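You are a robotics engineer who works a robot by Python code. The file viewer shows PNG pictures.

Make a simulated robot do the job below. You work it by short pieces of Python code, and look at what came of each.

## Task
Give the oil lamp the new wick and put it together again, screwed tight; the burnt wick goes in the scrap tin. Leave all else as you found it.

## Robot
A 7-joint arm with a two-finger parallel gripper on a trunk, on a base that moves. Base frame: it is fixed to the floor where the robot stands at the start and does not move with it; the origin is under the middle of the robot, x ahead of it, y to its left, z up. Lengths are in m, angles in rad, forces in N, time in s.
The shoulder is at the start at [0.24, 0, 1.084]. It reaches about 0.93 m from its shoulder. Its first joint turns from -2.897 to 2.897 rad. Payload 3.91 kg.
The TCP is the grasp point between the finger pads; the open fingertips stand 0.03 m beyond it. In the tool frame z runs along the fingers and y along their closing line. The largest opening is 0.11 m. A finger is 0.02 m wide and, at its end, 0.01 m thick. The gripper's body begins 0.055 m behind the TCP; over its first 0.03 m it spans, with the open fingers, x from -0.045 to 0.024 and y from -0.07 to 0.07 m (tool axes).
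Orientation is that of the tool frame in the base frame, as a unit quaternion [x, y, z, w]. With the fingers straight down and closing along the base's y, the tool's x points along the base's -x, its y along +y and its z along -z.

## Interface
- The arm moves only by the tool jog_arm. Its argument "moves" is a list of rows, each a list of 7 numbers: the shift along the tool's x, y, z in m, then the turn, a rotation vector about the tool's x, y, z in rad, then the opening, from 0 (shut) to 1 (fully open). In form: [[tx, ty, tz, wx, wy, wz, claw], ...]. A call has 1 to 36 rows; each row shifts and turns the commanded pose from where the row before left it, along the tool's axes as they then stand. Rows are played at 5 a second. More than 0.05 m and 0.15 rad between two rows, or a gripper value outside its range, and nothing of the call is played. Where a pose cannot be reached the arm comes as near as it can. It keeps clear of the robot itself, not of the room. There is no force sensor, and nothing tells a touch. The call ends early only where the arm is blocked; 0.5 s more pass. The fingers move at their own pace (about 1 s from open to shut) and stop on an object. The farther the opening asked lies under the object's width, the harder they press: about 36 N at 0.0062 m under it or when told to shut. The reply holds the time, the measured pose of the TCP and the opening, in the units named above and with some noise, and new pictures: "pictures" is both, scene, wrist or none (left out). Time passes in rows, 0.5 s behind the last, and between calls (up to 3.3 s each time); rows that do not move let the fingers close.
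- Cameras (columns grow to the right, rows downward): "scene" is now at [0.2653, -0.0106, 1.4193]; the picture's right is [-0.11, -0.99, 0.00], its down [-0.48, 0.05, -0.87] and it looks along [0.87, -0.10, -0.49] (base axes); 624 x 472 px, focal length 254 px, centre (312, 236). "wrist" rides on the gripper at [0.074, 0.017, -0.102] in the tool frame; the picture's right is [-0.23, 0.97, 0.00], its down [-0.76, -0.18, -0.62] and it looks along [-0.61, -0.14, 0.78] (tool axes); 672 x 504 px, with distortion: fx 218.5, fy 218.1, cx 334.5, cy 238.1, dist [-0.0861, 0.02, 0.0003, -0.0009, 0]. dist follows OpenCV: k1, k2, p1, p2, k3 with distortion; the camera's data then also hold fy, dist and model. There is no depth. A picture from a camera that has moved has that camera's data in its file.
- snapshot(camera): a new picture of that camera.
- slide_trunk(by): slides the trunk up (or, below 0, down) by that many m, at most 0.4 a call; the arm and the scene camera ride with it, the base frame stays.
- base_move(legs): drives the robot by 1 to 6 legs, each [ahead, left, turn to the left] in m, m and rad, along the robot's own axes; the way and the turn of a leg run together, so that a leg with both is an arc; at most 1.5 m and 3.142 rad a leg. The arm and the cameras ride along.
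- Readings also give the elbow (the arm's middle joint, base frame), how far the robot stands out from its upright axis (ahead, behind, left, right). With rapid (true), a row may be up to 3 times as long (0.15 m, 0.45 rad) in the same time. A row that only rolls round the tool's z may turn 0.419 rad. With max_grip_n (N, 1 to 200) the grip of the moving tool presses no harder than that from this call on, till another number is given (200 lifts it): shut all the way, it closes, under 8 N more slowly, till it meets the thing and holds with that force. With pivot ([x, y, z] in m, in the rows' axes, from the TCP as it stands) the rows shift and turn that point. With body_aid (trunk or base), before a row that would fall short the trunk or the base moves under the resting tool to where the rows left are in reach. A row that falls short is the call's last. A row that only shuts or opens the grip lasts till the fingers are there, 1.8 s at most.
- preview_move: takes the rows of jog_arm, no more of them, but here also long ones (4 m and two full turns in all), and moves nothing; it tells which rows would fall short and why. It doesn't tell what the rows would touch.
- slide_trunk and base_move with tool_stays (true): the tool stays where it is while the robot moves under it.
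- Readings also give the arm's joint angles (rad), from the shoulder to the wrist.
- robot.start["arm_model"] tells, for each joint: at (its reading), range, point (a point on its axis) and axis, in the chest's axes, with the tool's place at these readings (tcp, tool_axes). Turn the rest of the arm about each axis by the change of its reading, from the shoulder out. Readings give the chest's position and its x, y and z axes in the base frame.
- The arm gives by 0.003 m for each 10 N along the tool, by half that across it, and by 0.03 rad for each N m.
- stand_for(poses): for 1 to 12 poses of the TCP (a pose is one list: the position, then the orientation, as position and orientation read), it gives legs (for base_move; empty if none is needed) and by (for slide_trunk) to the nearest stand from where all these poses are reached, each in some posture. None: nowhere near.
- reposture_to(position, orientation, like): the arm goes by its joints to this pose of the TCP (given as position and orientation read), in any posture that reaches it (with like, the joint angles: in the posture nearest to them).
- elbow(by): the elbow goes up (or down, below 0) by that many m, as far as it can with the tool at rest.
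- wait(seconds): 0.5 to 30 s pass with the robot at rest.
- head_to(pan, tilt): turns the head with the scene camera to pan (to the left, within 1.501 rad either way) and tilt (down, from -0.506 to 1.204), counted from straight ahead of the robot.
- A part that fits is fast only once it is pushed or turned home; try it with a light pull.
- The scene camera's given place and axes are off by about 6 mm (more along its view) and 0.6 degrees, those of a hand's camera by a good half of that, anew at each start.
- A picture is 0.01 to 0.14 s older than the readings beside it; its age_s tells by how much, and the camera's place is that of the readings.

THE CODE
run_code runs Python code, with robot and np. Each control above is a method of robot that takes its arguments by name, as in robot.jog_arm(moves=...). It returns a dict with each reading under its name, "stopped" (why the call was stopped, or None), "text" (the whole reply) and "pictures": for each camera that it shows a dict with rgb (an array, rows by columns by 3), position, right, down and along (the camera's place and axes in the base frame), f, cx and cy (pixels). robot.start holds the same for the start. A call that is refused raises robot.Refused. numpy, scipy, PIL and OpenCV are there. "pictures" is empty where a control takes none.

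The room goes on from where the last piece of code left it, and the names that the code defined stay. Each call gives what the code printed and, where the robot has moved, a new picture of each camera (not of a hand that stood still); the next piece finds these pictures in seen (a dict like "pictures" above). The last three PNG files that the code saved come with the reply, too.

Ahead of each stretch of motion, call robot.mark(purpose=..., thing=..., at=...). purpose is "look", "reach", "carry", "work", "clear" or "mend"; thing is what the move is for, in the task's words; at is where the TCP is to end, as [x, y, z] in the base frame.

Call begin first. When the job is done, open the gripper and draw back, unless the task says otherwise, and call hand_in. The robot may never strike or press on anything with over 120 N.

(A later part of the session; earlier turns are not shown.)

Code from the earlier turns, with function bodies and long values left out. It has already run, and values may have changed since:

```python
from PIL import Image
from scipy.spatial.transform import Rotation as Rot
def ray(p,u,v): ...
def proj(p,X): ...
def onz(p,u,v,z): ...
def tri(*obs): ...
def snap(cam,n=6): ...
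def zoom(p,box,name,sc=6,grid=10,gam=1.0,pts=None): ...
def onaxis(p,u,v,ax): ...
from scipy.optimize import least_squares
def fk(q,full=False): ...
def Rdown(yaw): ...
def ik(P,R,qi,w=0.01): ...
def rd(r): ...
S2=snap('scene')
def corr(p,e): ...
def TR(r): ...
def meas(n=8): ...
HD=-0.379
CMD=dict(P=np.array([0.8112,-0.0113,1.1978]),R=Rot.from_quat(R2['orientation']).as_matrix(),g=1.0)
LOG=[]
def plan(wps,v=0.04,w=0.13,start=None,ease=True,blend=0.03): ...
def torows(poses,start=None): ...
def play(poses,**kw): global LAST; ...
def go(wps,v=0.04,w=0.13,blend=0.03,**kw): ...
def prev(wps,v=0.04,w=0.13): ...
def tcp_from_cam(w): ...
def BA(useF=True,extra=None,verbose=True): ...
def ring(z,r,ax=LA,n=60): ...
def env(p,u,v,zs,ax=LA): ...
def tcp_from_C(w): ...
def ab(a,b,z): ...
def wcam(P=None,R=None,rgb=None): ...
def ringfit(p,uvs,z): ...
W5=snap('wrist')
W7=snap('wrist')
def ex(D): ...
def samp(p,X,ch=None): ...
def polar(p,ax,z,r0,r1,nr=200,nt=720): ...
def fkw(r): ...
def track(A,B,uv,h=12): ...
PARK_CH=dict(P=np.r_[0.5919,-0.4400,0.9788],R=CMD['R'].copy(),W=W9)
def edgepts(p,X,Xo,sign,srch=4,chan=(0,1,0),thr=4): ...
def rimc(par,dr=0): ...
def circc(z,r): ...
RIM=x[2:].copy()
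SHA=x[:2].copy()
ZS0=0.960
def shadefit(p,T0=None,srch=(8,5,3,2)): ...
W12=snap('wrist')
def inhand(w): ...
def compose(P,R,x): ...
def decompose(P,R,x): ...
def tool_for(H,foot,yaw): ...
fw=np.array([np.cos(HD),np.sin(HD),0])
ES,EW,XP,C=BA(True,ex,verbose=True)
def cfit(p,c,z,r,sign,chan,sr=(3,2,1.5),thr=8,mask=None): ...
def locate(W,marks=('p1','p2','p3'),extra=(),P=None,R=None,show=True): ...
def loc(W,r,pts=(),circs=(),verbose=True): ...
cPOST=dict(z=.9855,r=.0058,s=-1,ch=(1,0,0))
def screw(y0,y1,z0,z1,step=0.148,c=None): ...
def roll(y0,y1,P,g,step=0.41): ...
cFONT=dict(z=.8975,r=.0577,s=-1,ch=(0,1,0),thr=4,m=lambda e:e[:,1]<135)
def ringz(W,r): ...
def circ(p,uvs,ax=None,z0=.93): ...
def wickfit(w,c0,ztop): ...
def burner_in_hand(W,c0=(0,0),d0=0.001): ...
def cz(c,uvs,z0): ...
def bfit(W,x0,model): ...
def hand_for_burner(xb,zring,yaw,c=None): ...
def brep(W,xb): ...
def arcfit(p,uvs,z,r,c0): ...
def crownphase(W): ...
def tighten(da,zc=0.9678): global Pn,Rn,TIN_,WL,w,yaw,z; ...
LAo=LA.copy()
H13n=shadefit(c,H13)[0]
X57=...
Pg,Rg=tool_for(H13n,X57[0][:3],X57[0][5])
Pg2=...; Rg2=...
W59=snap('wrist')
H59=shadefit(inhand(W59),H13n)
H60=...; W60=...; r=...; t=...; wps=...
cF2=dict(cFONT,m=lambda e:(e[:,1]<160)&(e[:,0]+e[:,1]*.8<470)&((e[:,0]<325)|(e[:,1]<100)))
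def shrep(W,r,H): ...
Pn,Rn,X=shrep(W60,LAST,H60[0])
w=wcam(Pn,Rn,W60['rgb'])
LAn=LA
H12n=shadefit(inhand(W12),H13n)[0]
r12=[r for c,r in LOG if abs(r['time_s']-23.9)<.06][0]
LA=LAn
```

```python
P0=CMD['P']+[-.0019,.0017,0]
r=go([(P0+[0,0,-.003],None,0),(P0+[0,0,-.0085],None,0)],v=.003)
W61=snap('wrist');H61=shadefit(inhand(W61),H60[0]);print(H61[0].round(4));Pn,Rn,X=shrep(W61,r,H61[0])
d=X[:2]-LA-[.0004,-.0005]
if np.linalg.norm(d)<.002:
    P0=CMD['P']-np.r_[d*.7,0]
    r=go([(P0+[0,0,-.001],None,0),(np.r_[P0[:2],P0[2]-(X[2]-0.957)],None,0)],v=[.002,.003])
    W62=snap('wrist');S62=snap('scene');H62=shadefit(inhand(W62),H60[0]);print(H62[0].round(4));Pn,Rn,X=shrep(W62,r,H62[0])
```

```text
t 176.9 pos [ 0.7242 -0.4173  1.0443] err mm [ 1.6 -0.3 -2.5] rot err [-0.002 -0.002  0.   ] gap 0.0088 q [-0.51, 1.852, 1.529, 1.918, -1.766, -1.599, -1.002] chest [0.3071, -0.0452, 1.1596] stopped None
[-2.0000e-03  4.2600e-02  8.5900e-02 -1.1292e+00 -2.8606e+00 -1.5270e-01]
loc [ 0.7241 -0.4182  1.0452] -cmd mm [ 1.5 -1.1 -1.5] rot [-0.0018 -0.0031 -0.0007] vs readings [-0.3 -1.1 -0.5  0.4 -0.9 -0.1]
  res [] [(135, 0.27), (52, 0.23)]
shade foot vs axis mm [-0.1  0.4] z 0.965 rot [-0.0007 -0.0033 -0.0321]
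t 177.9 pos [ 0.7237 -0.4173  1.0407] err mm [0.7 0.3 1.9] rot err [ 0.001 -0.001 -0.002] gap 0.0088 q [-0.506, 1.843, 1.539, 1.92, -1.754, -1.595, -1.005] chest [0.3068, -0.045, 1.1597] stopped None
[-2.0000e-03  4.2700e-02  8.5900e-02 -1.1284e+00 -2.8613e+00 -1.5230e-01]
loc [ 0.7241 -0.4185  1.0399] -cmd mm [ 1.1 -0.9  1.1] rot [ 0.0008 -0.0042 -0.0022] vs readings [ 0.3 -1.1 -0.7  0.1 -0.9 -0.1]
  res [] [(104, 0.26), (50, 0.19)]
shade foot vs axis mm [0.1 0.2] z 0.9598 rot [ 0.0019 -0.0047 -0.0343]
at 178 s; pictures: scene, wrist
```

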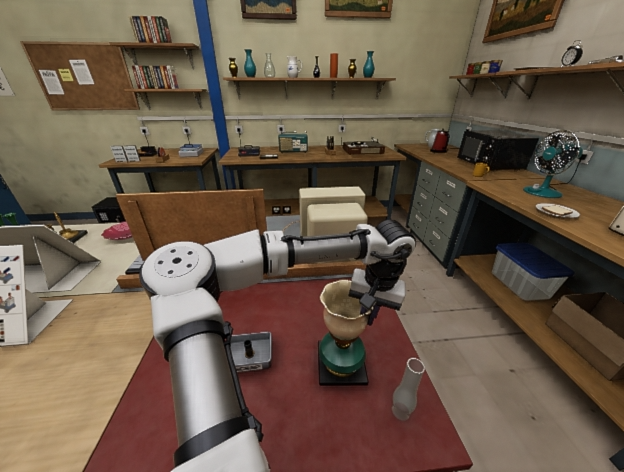

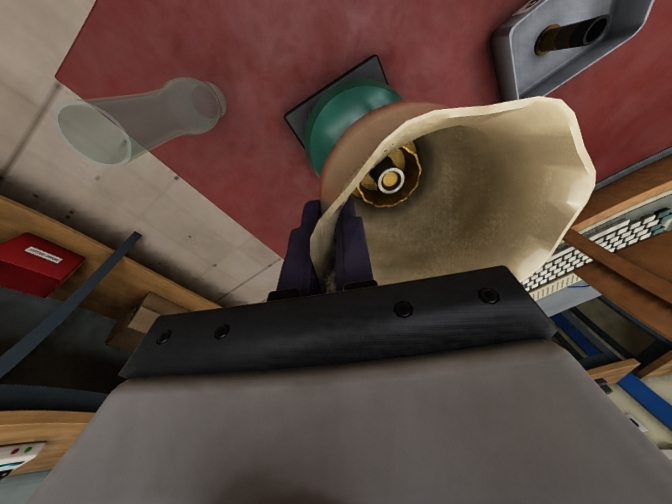

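```python
P0=CMD['P']+[0,0,.002];R0=CMD['R'].copy()
robot.mark(purpose='clear',thing='lamp shade',at=(P0-R0[:,2]*.085).tolist())
poses=[(P0,R0,0),(P0,R0,0.28)]+plan([(P0-R0[:,2]*.085,R0,.3)],v=.022,start=dict(P=P0,R=R0,g=.28))
r=play(poses)
W63=snap('wrist');Pn,Rn=loc(W63,r,[],[cPOST]);w=wcam(Pn,Rn,W63['rgb']);X63=shadefit(w,X);print('shade',X63[0].round(4),X63[1:])
PC=PARK_CH['P'][:2]
robot.mark(purpose='reach',thing='lamp chimney',at=[*PC,0.979])
P0=CMD['P'].copy()
r=go([(np.r_[P0[:2]*.25+PC*.75,1.115],Rdown(HD-.1),.5),(np.r_[PC,1.075],Rdown(HD),.55),(np.r_[PC,1.045],Rdown(HD),.55)],v=[.035,.025,.012]);yaw=HD
W64=snap('wrist');Pn,Rn=loc(W64,r,[],[]);w=wcam(Pn,Rn,W64['rgb'])
for z in [1.001,1.003,1.005]: print(z,cfit(w,PC,z,.0168,-1,(0,0,1),sr=(6,2,1.5)))
zoom(w,(280,110,390,240),'a.png',8,gam=.7,pts=proj(w,np.r_[ring(1.003,.0168,PC),ring(.824,.021,PC)]))
```

```text
t 180.3 pos [ 0.7162 -0.4214  1.124 ] err mm [ 1.5  1.9 -1.2] rot err [ 0.003  0.001 -0.002] gap 0.0329 q [-0.496, 1.944, 1.403, 1.841, -1.895, -1.709, -0.972] chest [0.307, -0.0451, 1.1593] stopped None
loc [ 0.7189 -0.4226  1.1248] -cmd mm [ 4.2  0.8 -0.4] rot [ 0.0024  0.0006 -0.0031] vs readings [ 2.6 -1.   0.1 -0.2 -0.3 -0.2]
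  res [] [(87, 0.85)]
shade [ 0.7664 -0.3837  0.9601  0.001   0.0013 -0.0368] (np.float64(0.09661889232773212), np.int64(132))
t 182.4 pos [ 0.5944 -0.4405  1.0458] err mm [ 2.5 -0.5  0.8] rot err [-0.    -0.002 -0.003] gap 0.0608 q [-0.398, 1.862, 1.477, 2.107, -1.868, -1.503, -1.712] chest [0.307, -0.0452, 1.1598] stopped None
loc [ 0.5946 -0.4393  1.0464] -cmd mm [2.7 0.7 1.4] rot [ 0.0006 -0.002  -0.002 ] vs readings [0. 0. 0. 0. 0. 0.]
  res [] []
1.001 (array([ 0.59292127, -0.44020355,  0.01707638]), np.float64(0.0943694197162504), np.int64(144))
1.003 (array([ 0.59210428, -0.43956413,  0.01683658]), np.float64(0.09878823106953188), np.int64(144))
1.005 (array([ 0.59128599, -0.43892243,  0.01659569]), np.float64(0.09318373722142895), np.int64(144))
at 182 s; pictures: scene, wrist, a.png
```

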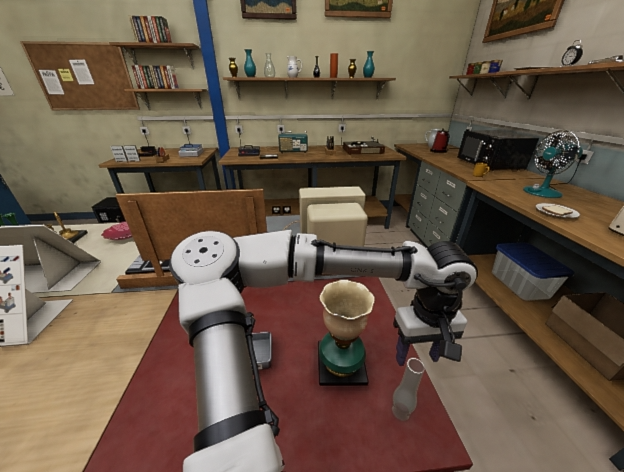

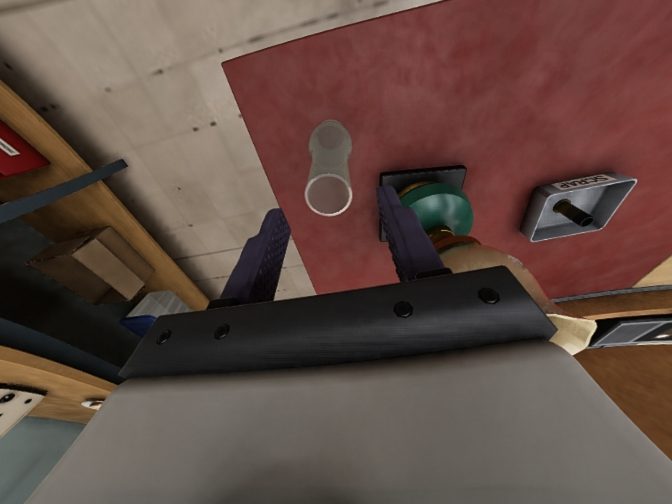

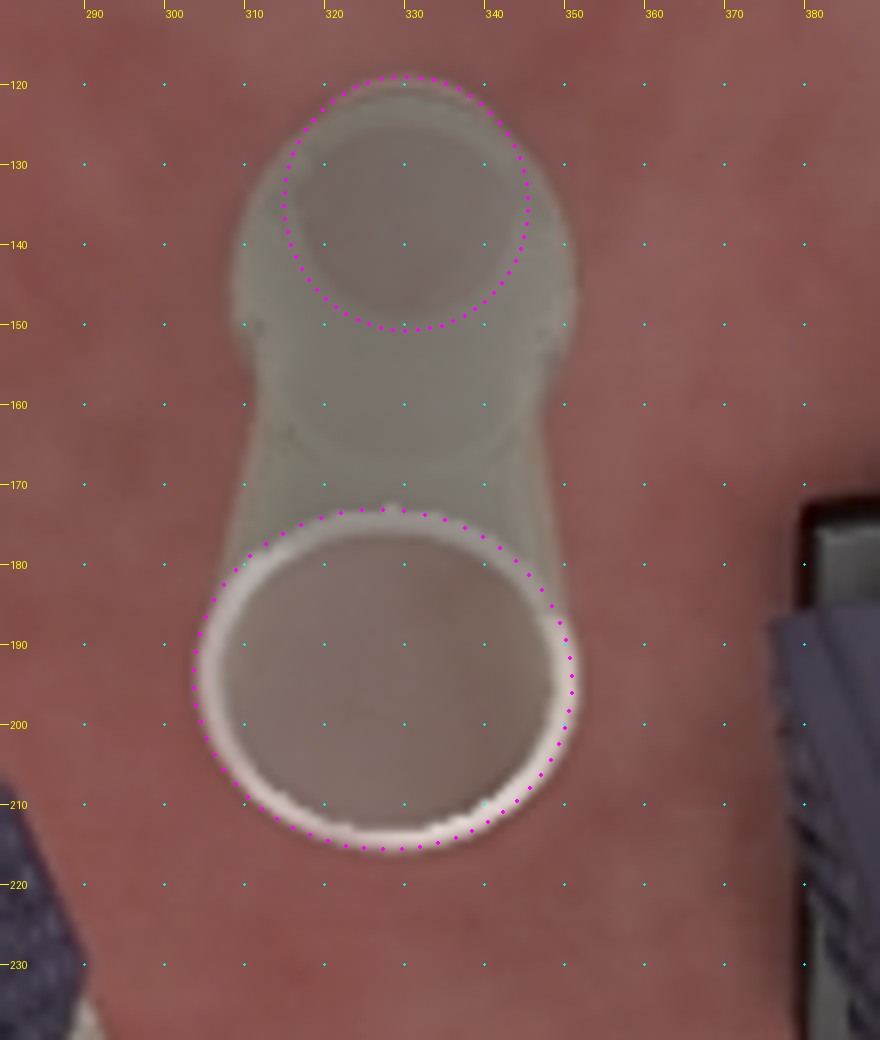

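```python
PC=np.array([0.5921,-0.4396])
CMD['P']=CMD['P']+(Pn-CMD['P'])*.7
r=go([(np.r_[PC,0.979],Rdown(HD),.48)],v=.018)
W65=snap('wrist')
def chimtop(W,x0=(0,0,-.024)):
    c=inhand(W);x=np.array(x0,float)
    for sr in (6,2.5,1.5):
        e,n,ok=edgepts(c,circc(x[2],.0168)+[*x[:2],0],circc(x[2],.019)+[*x[:2],0],-1,sr,chan=(0,0,1),thr=6)
        s=least_squares(lambda x:((proj(c,circc(x[2],.0168)+[*x[:2],0])-e)*n).sum(1)[ok],x,loss='soft_l1',f_scale=.3,x_scale=1e-3);x=s.x
    return x.round(4),np.median(abs(s.fun)).round(2),int(ok.sum())
print('now',chimtop(W65),'first grip',chimtop(W5),chimtop(W7))
c=inhand(W65)
print('foot',cfit(c,[0,0],.155,.021,-1,(0,0,1),sr=(3,2,1.5),thr=2),'first',cfit(inhand(W7),[0,0],.155,.021,-1,(0,0,1),sr=(3,2,1.5),thr=2))
zoom(W65,(280,110,390,300),'a.png',5,gam=.7)
```

```text
t 184.3 pos [ 0.5938 -0.4398  0.9771] err mm [ 1.7 -0.2 -1.9] rot err [ 0.002 -0.    -0.003] gap 0.0567 q [-0.377, 1.791, 1.62, 2.14, -1.733, -1.415, -1.742] chest [0.3078, -0.0455, 1.1564] stopped None
now (array([ 0.0019, -0.0011, -0.0246]), np.float64(0.1), 143) first grip (array([ 0.0003,  0.0007, -0.0234]), np.float64(0.14), 140) (array([ 0.0003,  0.0007, -0.0234]), np.float64(0.12), 141)
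foot (array([ 0.00080269, -0.00217028,  0.02156557]), np.float64(0.13781985290433357), np.int64(67)) first (array([ 0.00016486, -0.00163083,  0.02091499]), np.float64(0.09887789338515215), np.int64(140))
at 184 s; pictures: scene, wrist, a.png
```

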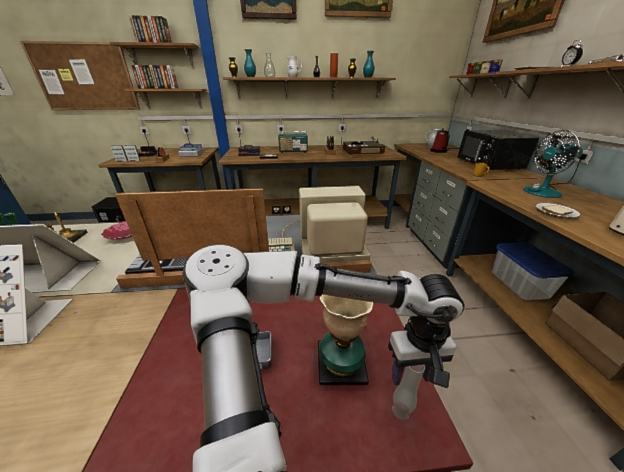

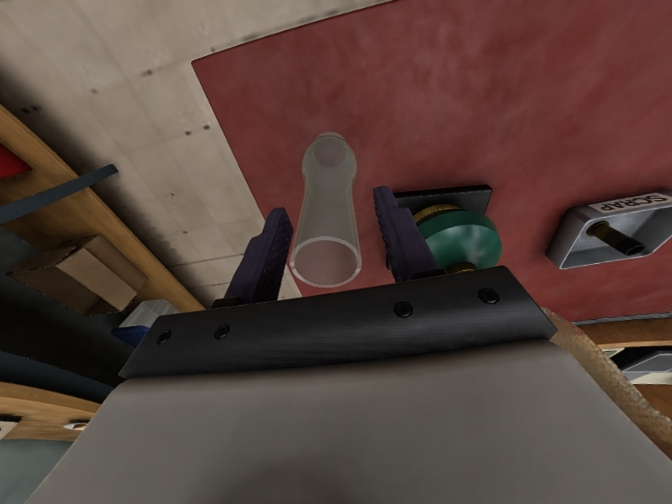

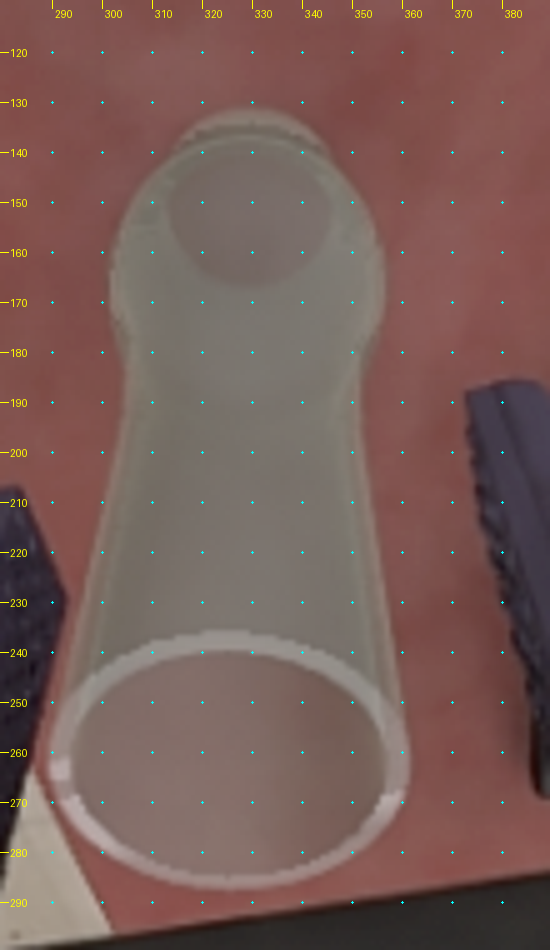

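```python
R0=CMD['R'].copy();Pg=CMD['P']+R0@[0.0014,-0.0015,0]
r=play([(Pg,R0,0.42),(Pg,R0,0.0)],max_grip_n=15)
W66=snap('wrist');print(chimtop(W66))
if abs(r['finger_gap']-.035)<.002:
    wps=[(Pg+[0,0,.02],None,0),(np.r_[Pg[:2],1.17],None,0),(np.r_[PC*.8+LA*.2,1.25],None,0),(np.r_[PC*.08+LA*.92,1.256],None,0),(np.r_[LA,1.235],None,0),(np.r_[LA,1.175],None,0),(np.r_[LA,1.15],None,0)]
    vs=[.012,.035,.035,.035,.02,.025,.008]
    t=robot.preview_move(moves=torows(plan(wps,vs)))['text'];print(t)
    if 'every row is in reach' in t:
        robot.mark(purpose='carry',thing='lamp chimney',at=[*LA,1.117])
        r=go(wps,vs)
        W67=snap('wrist',10);S67=snap('scene');print(chimtop(W67))
        Pn,Rn=loc(W67,r,[],[]);w=wcam(Pn,Rn,W67['rgb'])
        zoom(w,(280,60,385,200),'a.png',8,gam=.7,pts=proj(w,np.r_[ring(.9855,.0058,LA,24),[XP['p1'],XP['p2']]]))
        X67=shadefit(w,X);print('shade',X67[0].round(4),X67[1:])
```

```text
t 185.7 pos [ 0.5909 -0.4399  0.9789] err mm [ 0.7  0.6 -0.1] rot err [ 0.004 -0.001 -0.003] gap 0.0354 q [-0.372, 1.791, 1.618, 2.142, -1.731, -1.415, -1.749] chest [0.3079, -0.0455, 1.1564] stopped None
(array([ 0.0001,  0.0002, -0.0247]), np.float64(0.1), 139)
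every row is in reach
t 190.2 pos [ 0.7642 -0.3848  1.1481] err mm [ 0.2 -0.5 -1.9] rot err [ 0.002 -0.    -0.001] gap 0.035 q [-0.614, 1.843, 1.286, 1.766, -1.901, -1.787, -1.223] chest [0.3074, -0.0459, 1.1599] stopped None
(array([ 0.    ,  0.0002, -0.0246]), np.float64(0.15), 141)
loc [ 0.7638 -0.3849  1.1487] -cmd mm [-0.2 -0.6 -1.3] rot [ 0.002  -0.0009 -0.0029] vs readings [0. 0. 0. 0. 0. 0.]
  res [] []
shade [ 7.635e-01 -3.832e-01  9.599e-01  4.000e-04  5.400e-03 -3.490e-02] (np.float64(0.09816655831315782), np.int64(122))
at 190 s; pictures: scene, wrist, a.png
```

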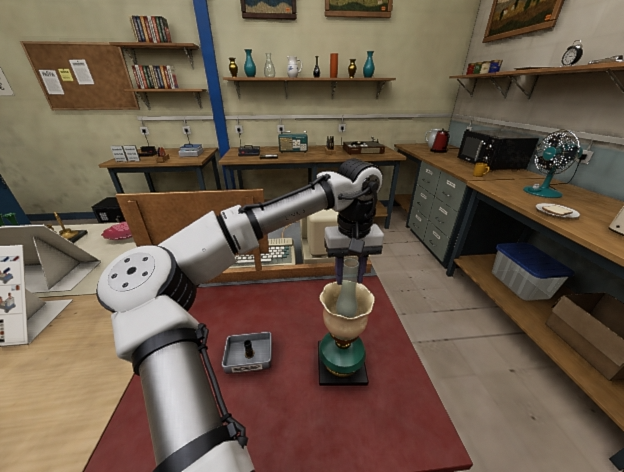

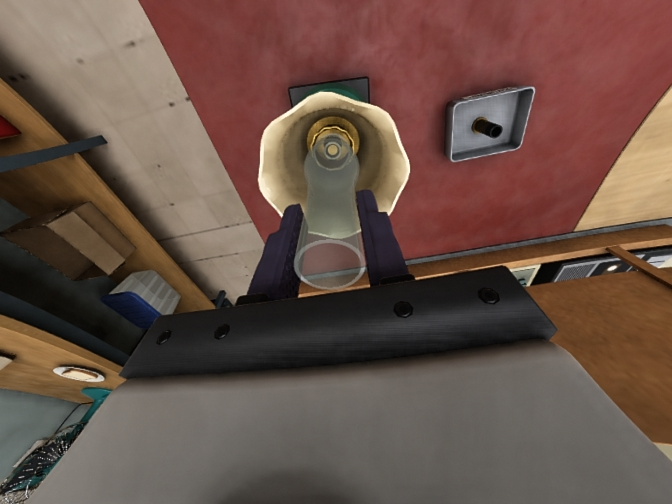

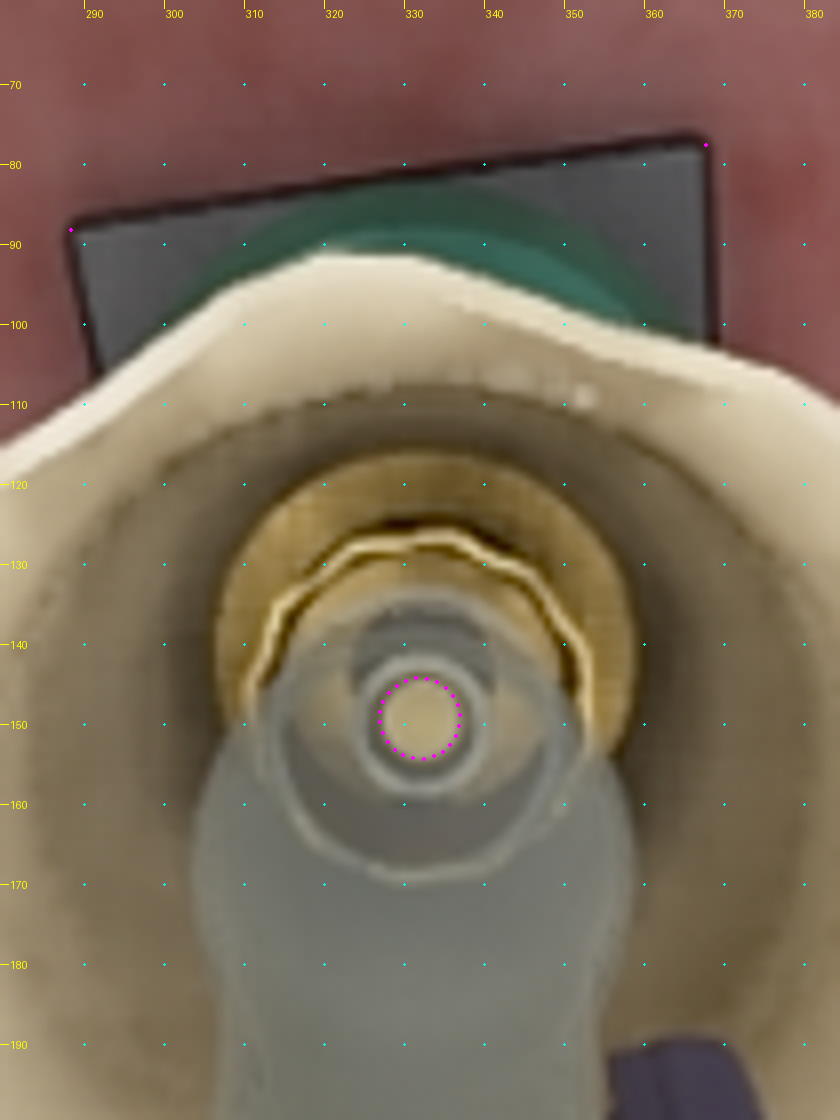

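```python
c=inhand(W67);ft=cfit(c,[0,-.001],.1538,.021,-1,(0,0,1),sr=(2,1.5,1.2),thr=4,mask=lambda e:e[:,1]<152);print(ft)
F=Pn+Rn@np.r_[ft[0][:2],.1538]
post=cfit(w,LA,.9855,.0058,-1,(1,0,-1),sr=(2,1.5,1.2),thr=4);print('post',post)
d=F[:2]-post[0][:2];print('foot',F.round(4),'vs post mm',(d*1e3).round(1),(Rn.T@np.r_[d,0]*1e3).round(1))
if np.linalg.norm(d)<.003:
    P0=CMD['P']-np.r_[d*.9,0];dz=CMD['P'][2]-Pn[2]
    robot.mark(purpose='work',thing='lamp chimney',at=[*LA,1.1163])
    r=go([(P0-[0,0,.006],None,0),(np.r_[P0[:2],1.122+dz],None,0),(np.r_[P0[:2],1.1125+dz],None,0)],v=[.004,.006,.003])
    W68=snap('wrist',10);ct=chimtop(W68);print(ct)
    Pn,Rn=loc(W68,r,[(XP['p1'],(0,0))][:0],[]);w=wcam(Pn,Rn,W68['rgb']);print('chimney top',(Pn+Rn@ct[0]).round(4))
    X68=shadefit(w,X67[0]);print('shade',X68[0].round(4),X68[1:])
    a=np.hstack([W5['rgb'][110:300,280:380],W68['rgb'][110:300,280:380]])
    Image.fromarray(a).resize((1200,1140),Image.BICUBIC).save('a.png')
```

```text
(array([-0.000654  , -0.0002265 ,  0.02134445]), np.float64(0.16933889845100675), np.int64(53))
post (array([ 0.76424251, -0.38414678,  0.00553902]), np.float64(0.09834954785771527), np.int64(144))
foot [ 0.7645 -0.385   0.9949] vs post mm [ 0.2 -0.9] [-0.5 -0.7 -0. ]
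t 192.5 pos [ 0.7637 -0.3849  1.1154] err mm [-0.1 -1.4  1.6] rot err [ 0.004 -0.003 -0.001] gap 0.0351 q [-0.627, 1.81, 1.333, 1.81, -1.861, -1.74, -1.236] chest [0.3061, -0.0449, 1.1592] stopped None
(array([-0.0002,  0.0001, -0.0247]), np.float64(0.17), 141)
loc [ 0.7627 -0.3842  1.1167] -cmd mm [-1.1 -0.7  2.9] rot [ 0.0026 -0.003  -0.0015] vs readings [0. 0. 0. 0. 0. 0.]
  res [] []
chimney top [ 0.7628 -0.3842  1.1414]
shade [ 7.635e-01 -3.832e-01  9.593e-01 -7.000e-04  2.800e-03 -3.430e-02] (np.float64(0.09540789183793077), np.int64(122))
at 193 s; pictures: scene, wrist, a.png
```

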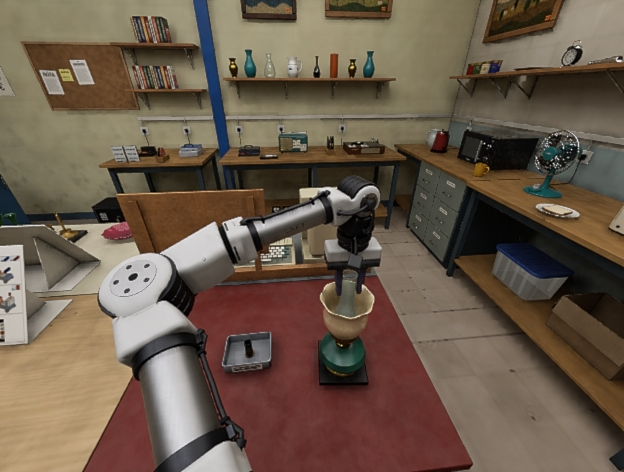

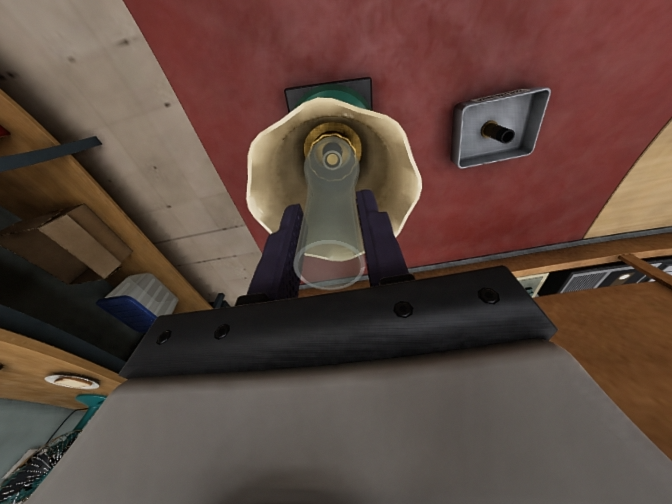

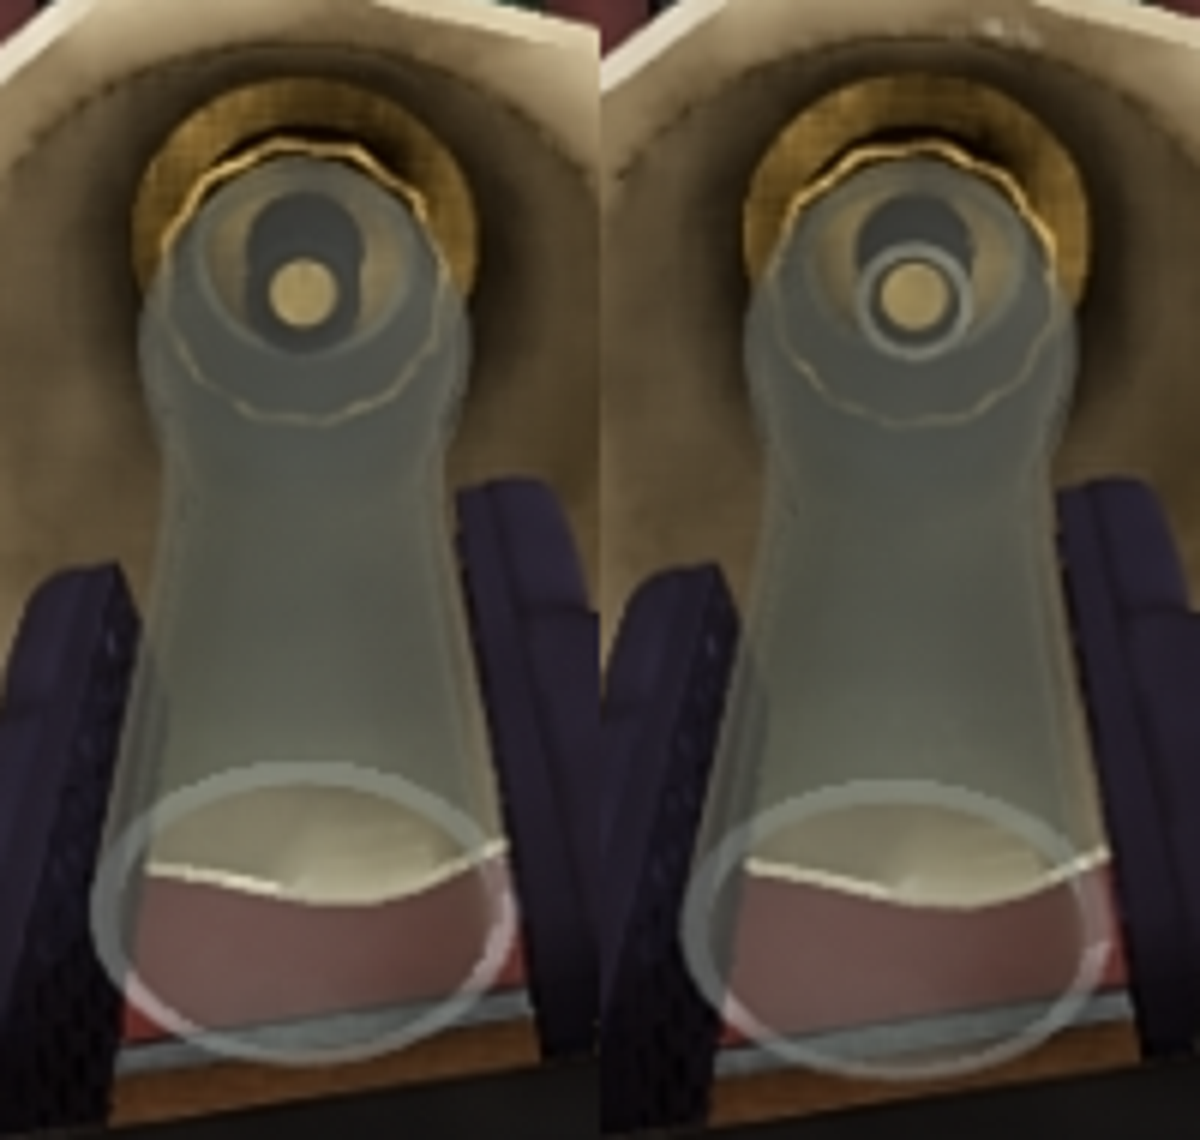

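```python
def rel(W,r,X0):
    Pn,Rn=loc(W,r,[],[],verbose=False);w=wcam(Pn,Rn,W['rgb']);Xs=shadefit(w,X0)[0];T=Pn+Rn@chimtop(W)[0]
    po=cfit(w,LA,.9855,.0058,-1,(1,0,-1),sr=(3,1.5,1.2),thr=4)[0]
    rimz=(Rot.from_rotvec(Xs[3:]).apply([0,0,RIM[0]-ZS0])+Xs[:3])
    print('top',T.round(4),'top-rim centre mm',((T-rimz)*1e3).round(1),'post',po.round(4))
r5=[r for c,r in LOG if abs(r['time_s']-9.4)<.06][0]
rel(W5,r5,np.r_[SHA,.96,0,0,0]);rel(W68,LAST,X67[0])
```

```text
top [ 0.7647 -0.383   1.1417] top-rim centre mm [-0.2  2.6 69.6] post [ 0.7643 -0.3854  0.0057]
top [ 0.7628 -0.3842  1.1414] top-rim centre mm [-1.  -1.1 69.4] post [ 0.7638 -0.3838  0.0056]
at 193 s; pictures: none, as the robot has not moved
```

```python
P0=CMD['P']+[0,0,.003];R0=CMD['R'].copy()
end=ab(0.60,0.06,1.24)
robot.mark(purpose='clear',thing='oil lamp',at=end.tolist())
poses=[(P0,R0,0),(P0,R0,0.52)]+plan([(np.r_[P0[:2],1.205],R0,.55),(np.r_[P0[:2]*.85+end[:2]*.15,1.23],R0,.75),(end,R0,1.0)],v=[.022,.03,.035],start=dict(P=P0,R=R0,g=.52))
t=robot.preview_move(moves=torows(poses))['text'];print(t)
if 'every row is in reach' in t:
    r=play(poses)
    W69=snap('wrist',10);S69=snap('scene',10)
    a=np.hstack([S2['rgb'][255:400,190:400],S69['rgb'][255:400,190:400]])
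    Image.fromarray((255*(a/255.)**.8).astype(np.uint8)).resize((1680,580),Image.BICUBIC).save('a.png')
    zoom(W69,(100,90,440,330),'b.png',4,gam=.8,grid=0)
```

```text
every row is in reach
t 196.2 pos [ 0.753  -0.1546  1.2396] err mm [-1.   0.7 -0.4] rot err [-0.001  0.004  0.001] gap 0.11 q [-1.279, 1.946, 1.002, 1.96, -2.168, -1.901, -0.895] chest [0.3076, -0.0461, 1.1595] stopped None
at 196 s; pictures: scene, wrist, a.png, b.png
```

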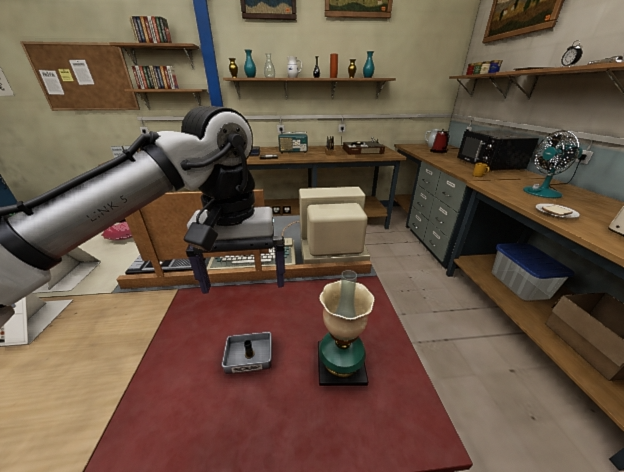

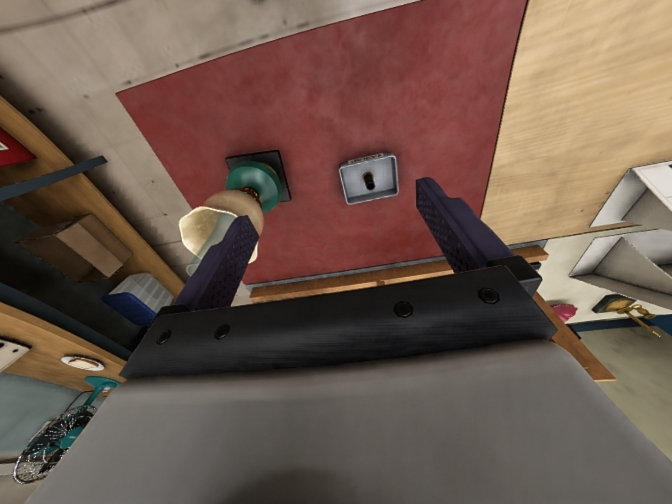

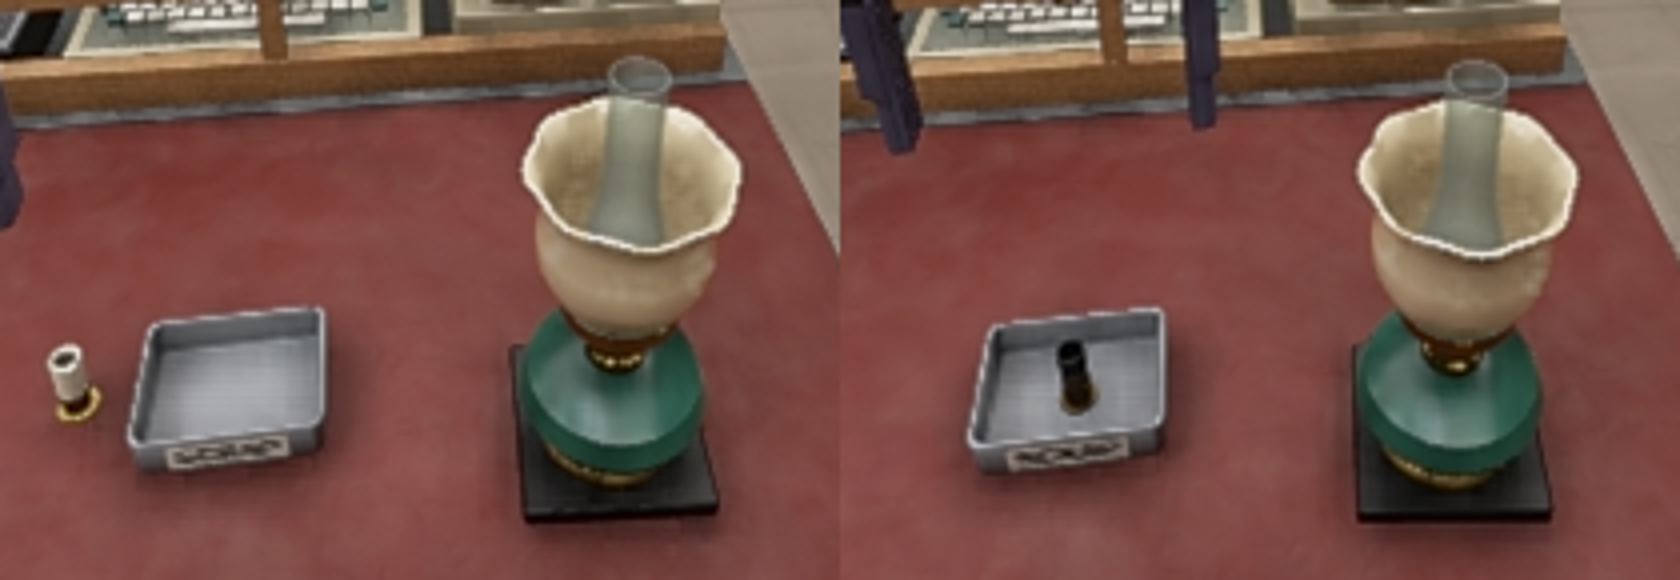

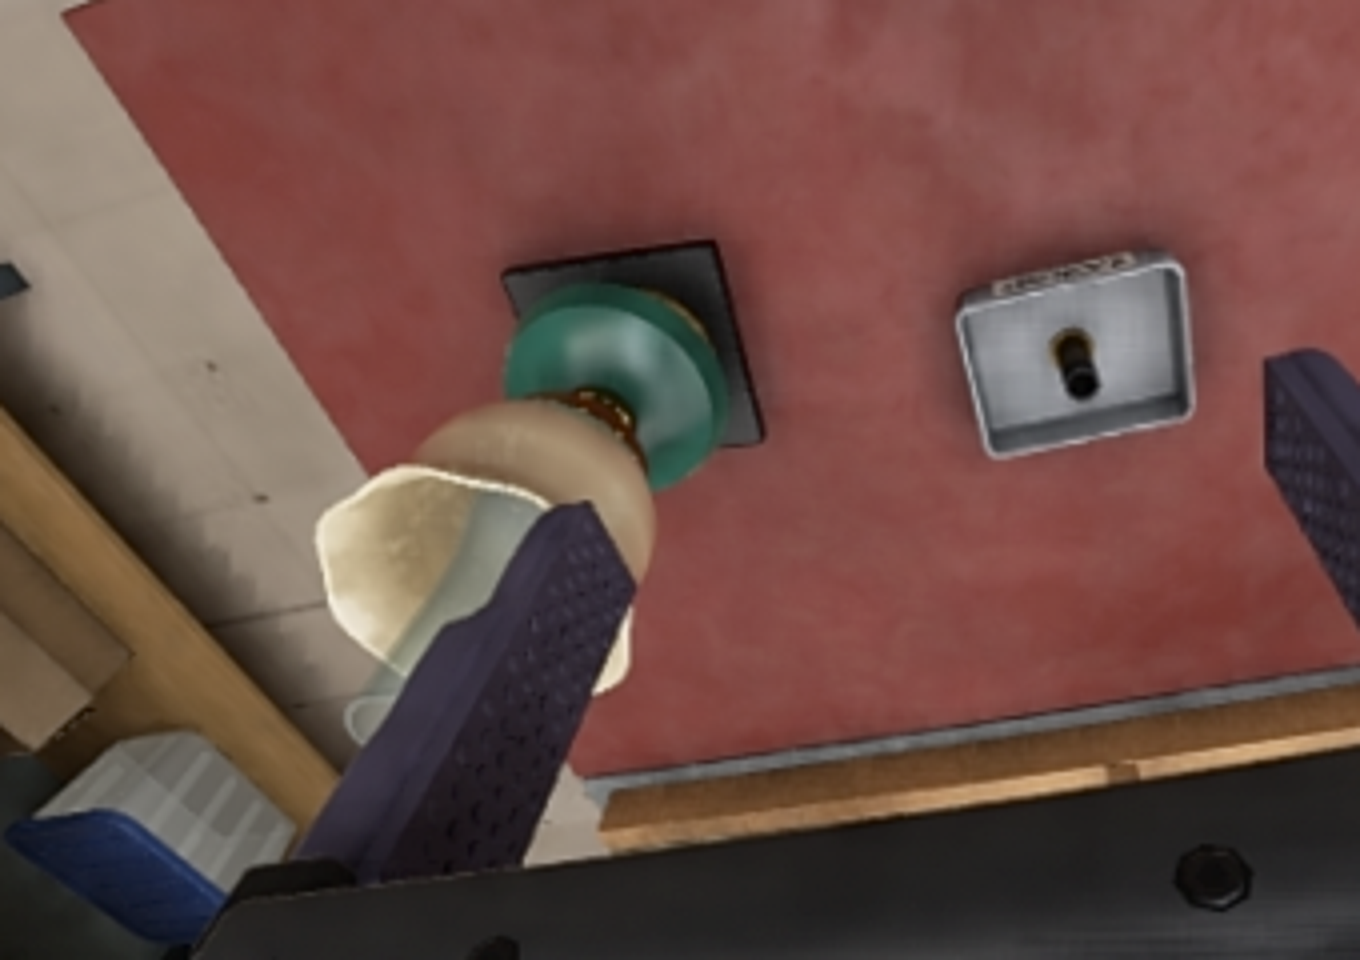

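Request:
hand_in()

```text
Handed in.
```

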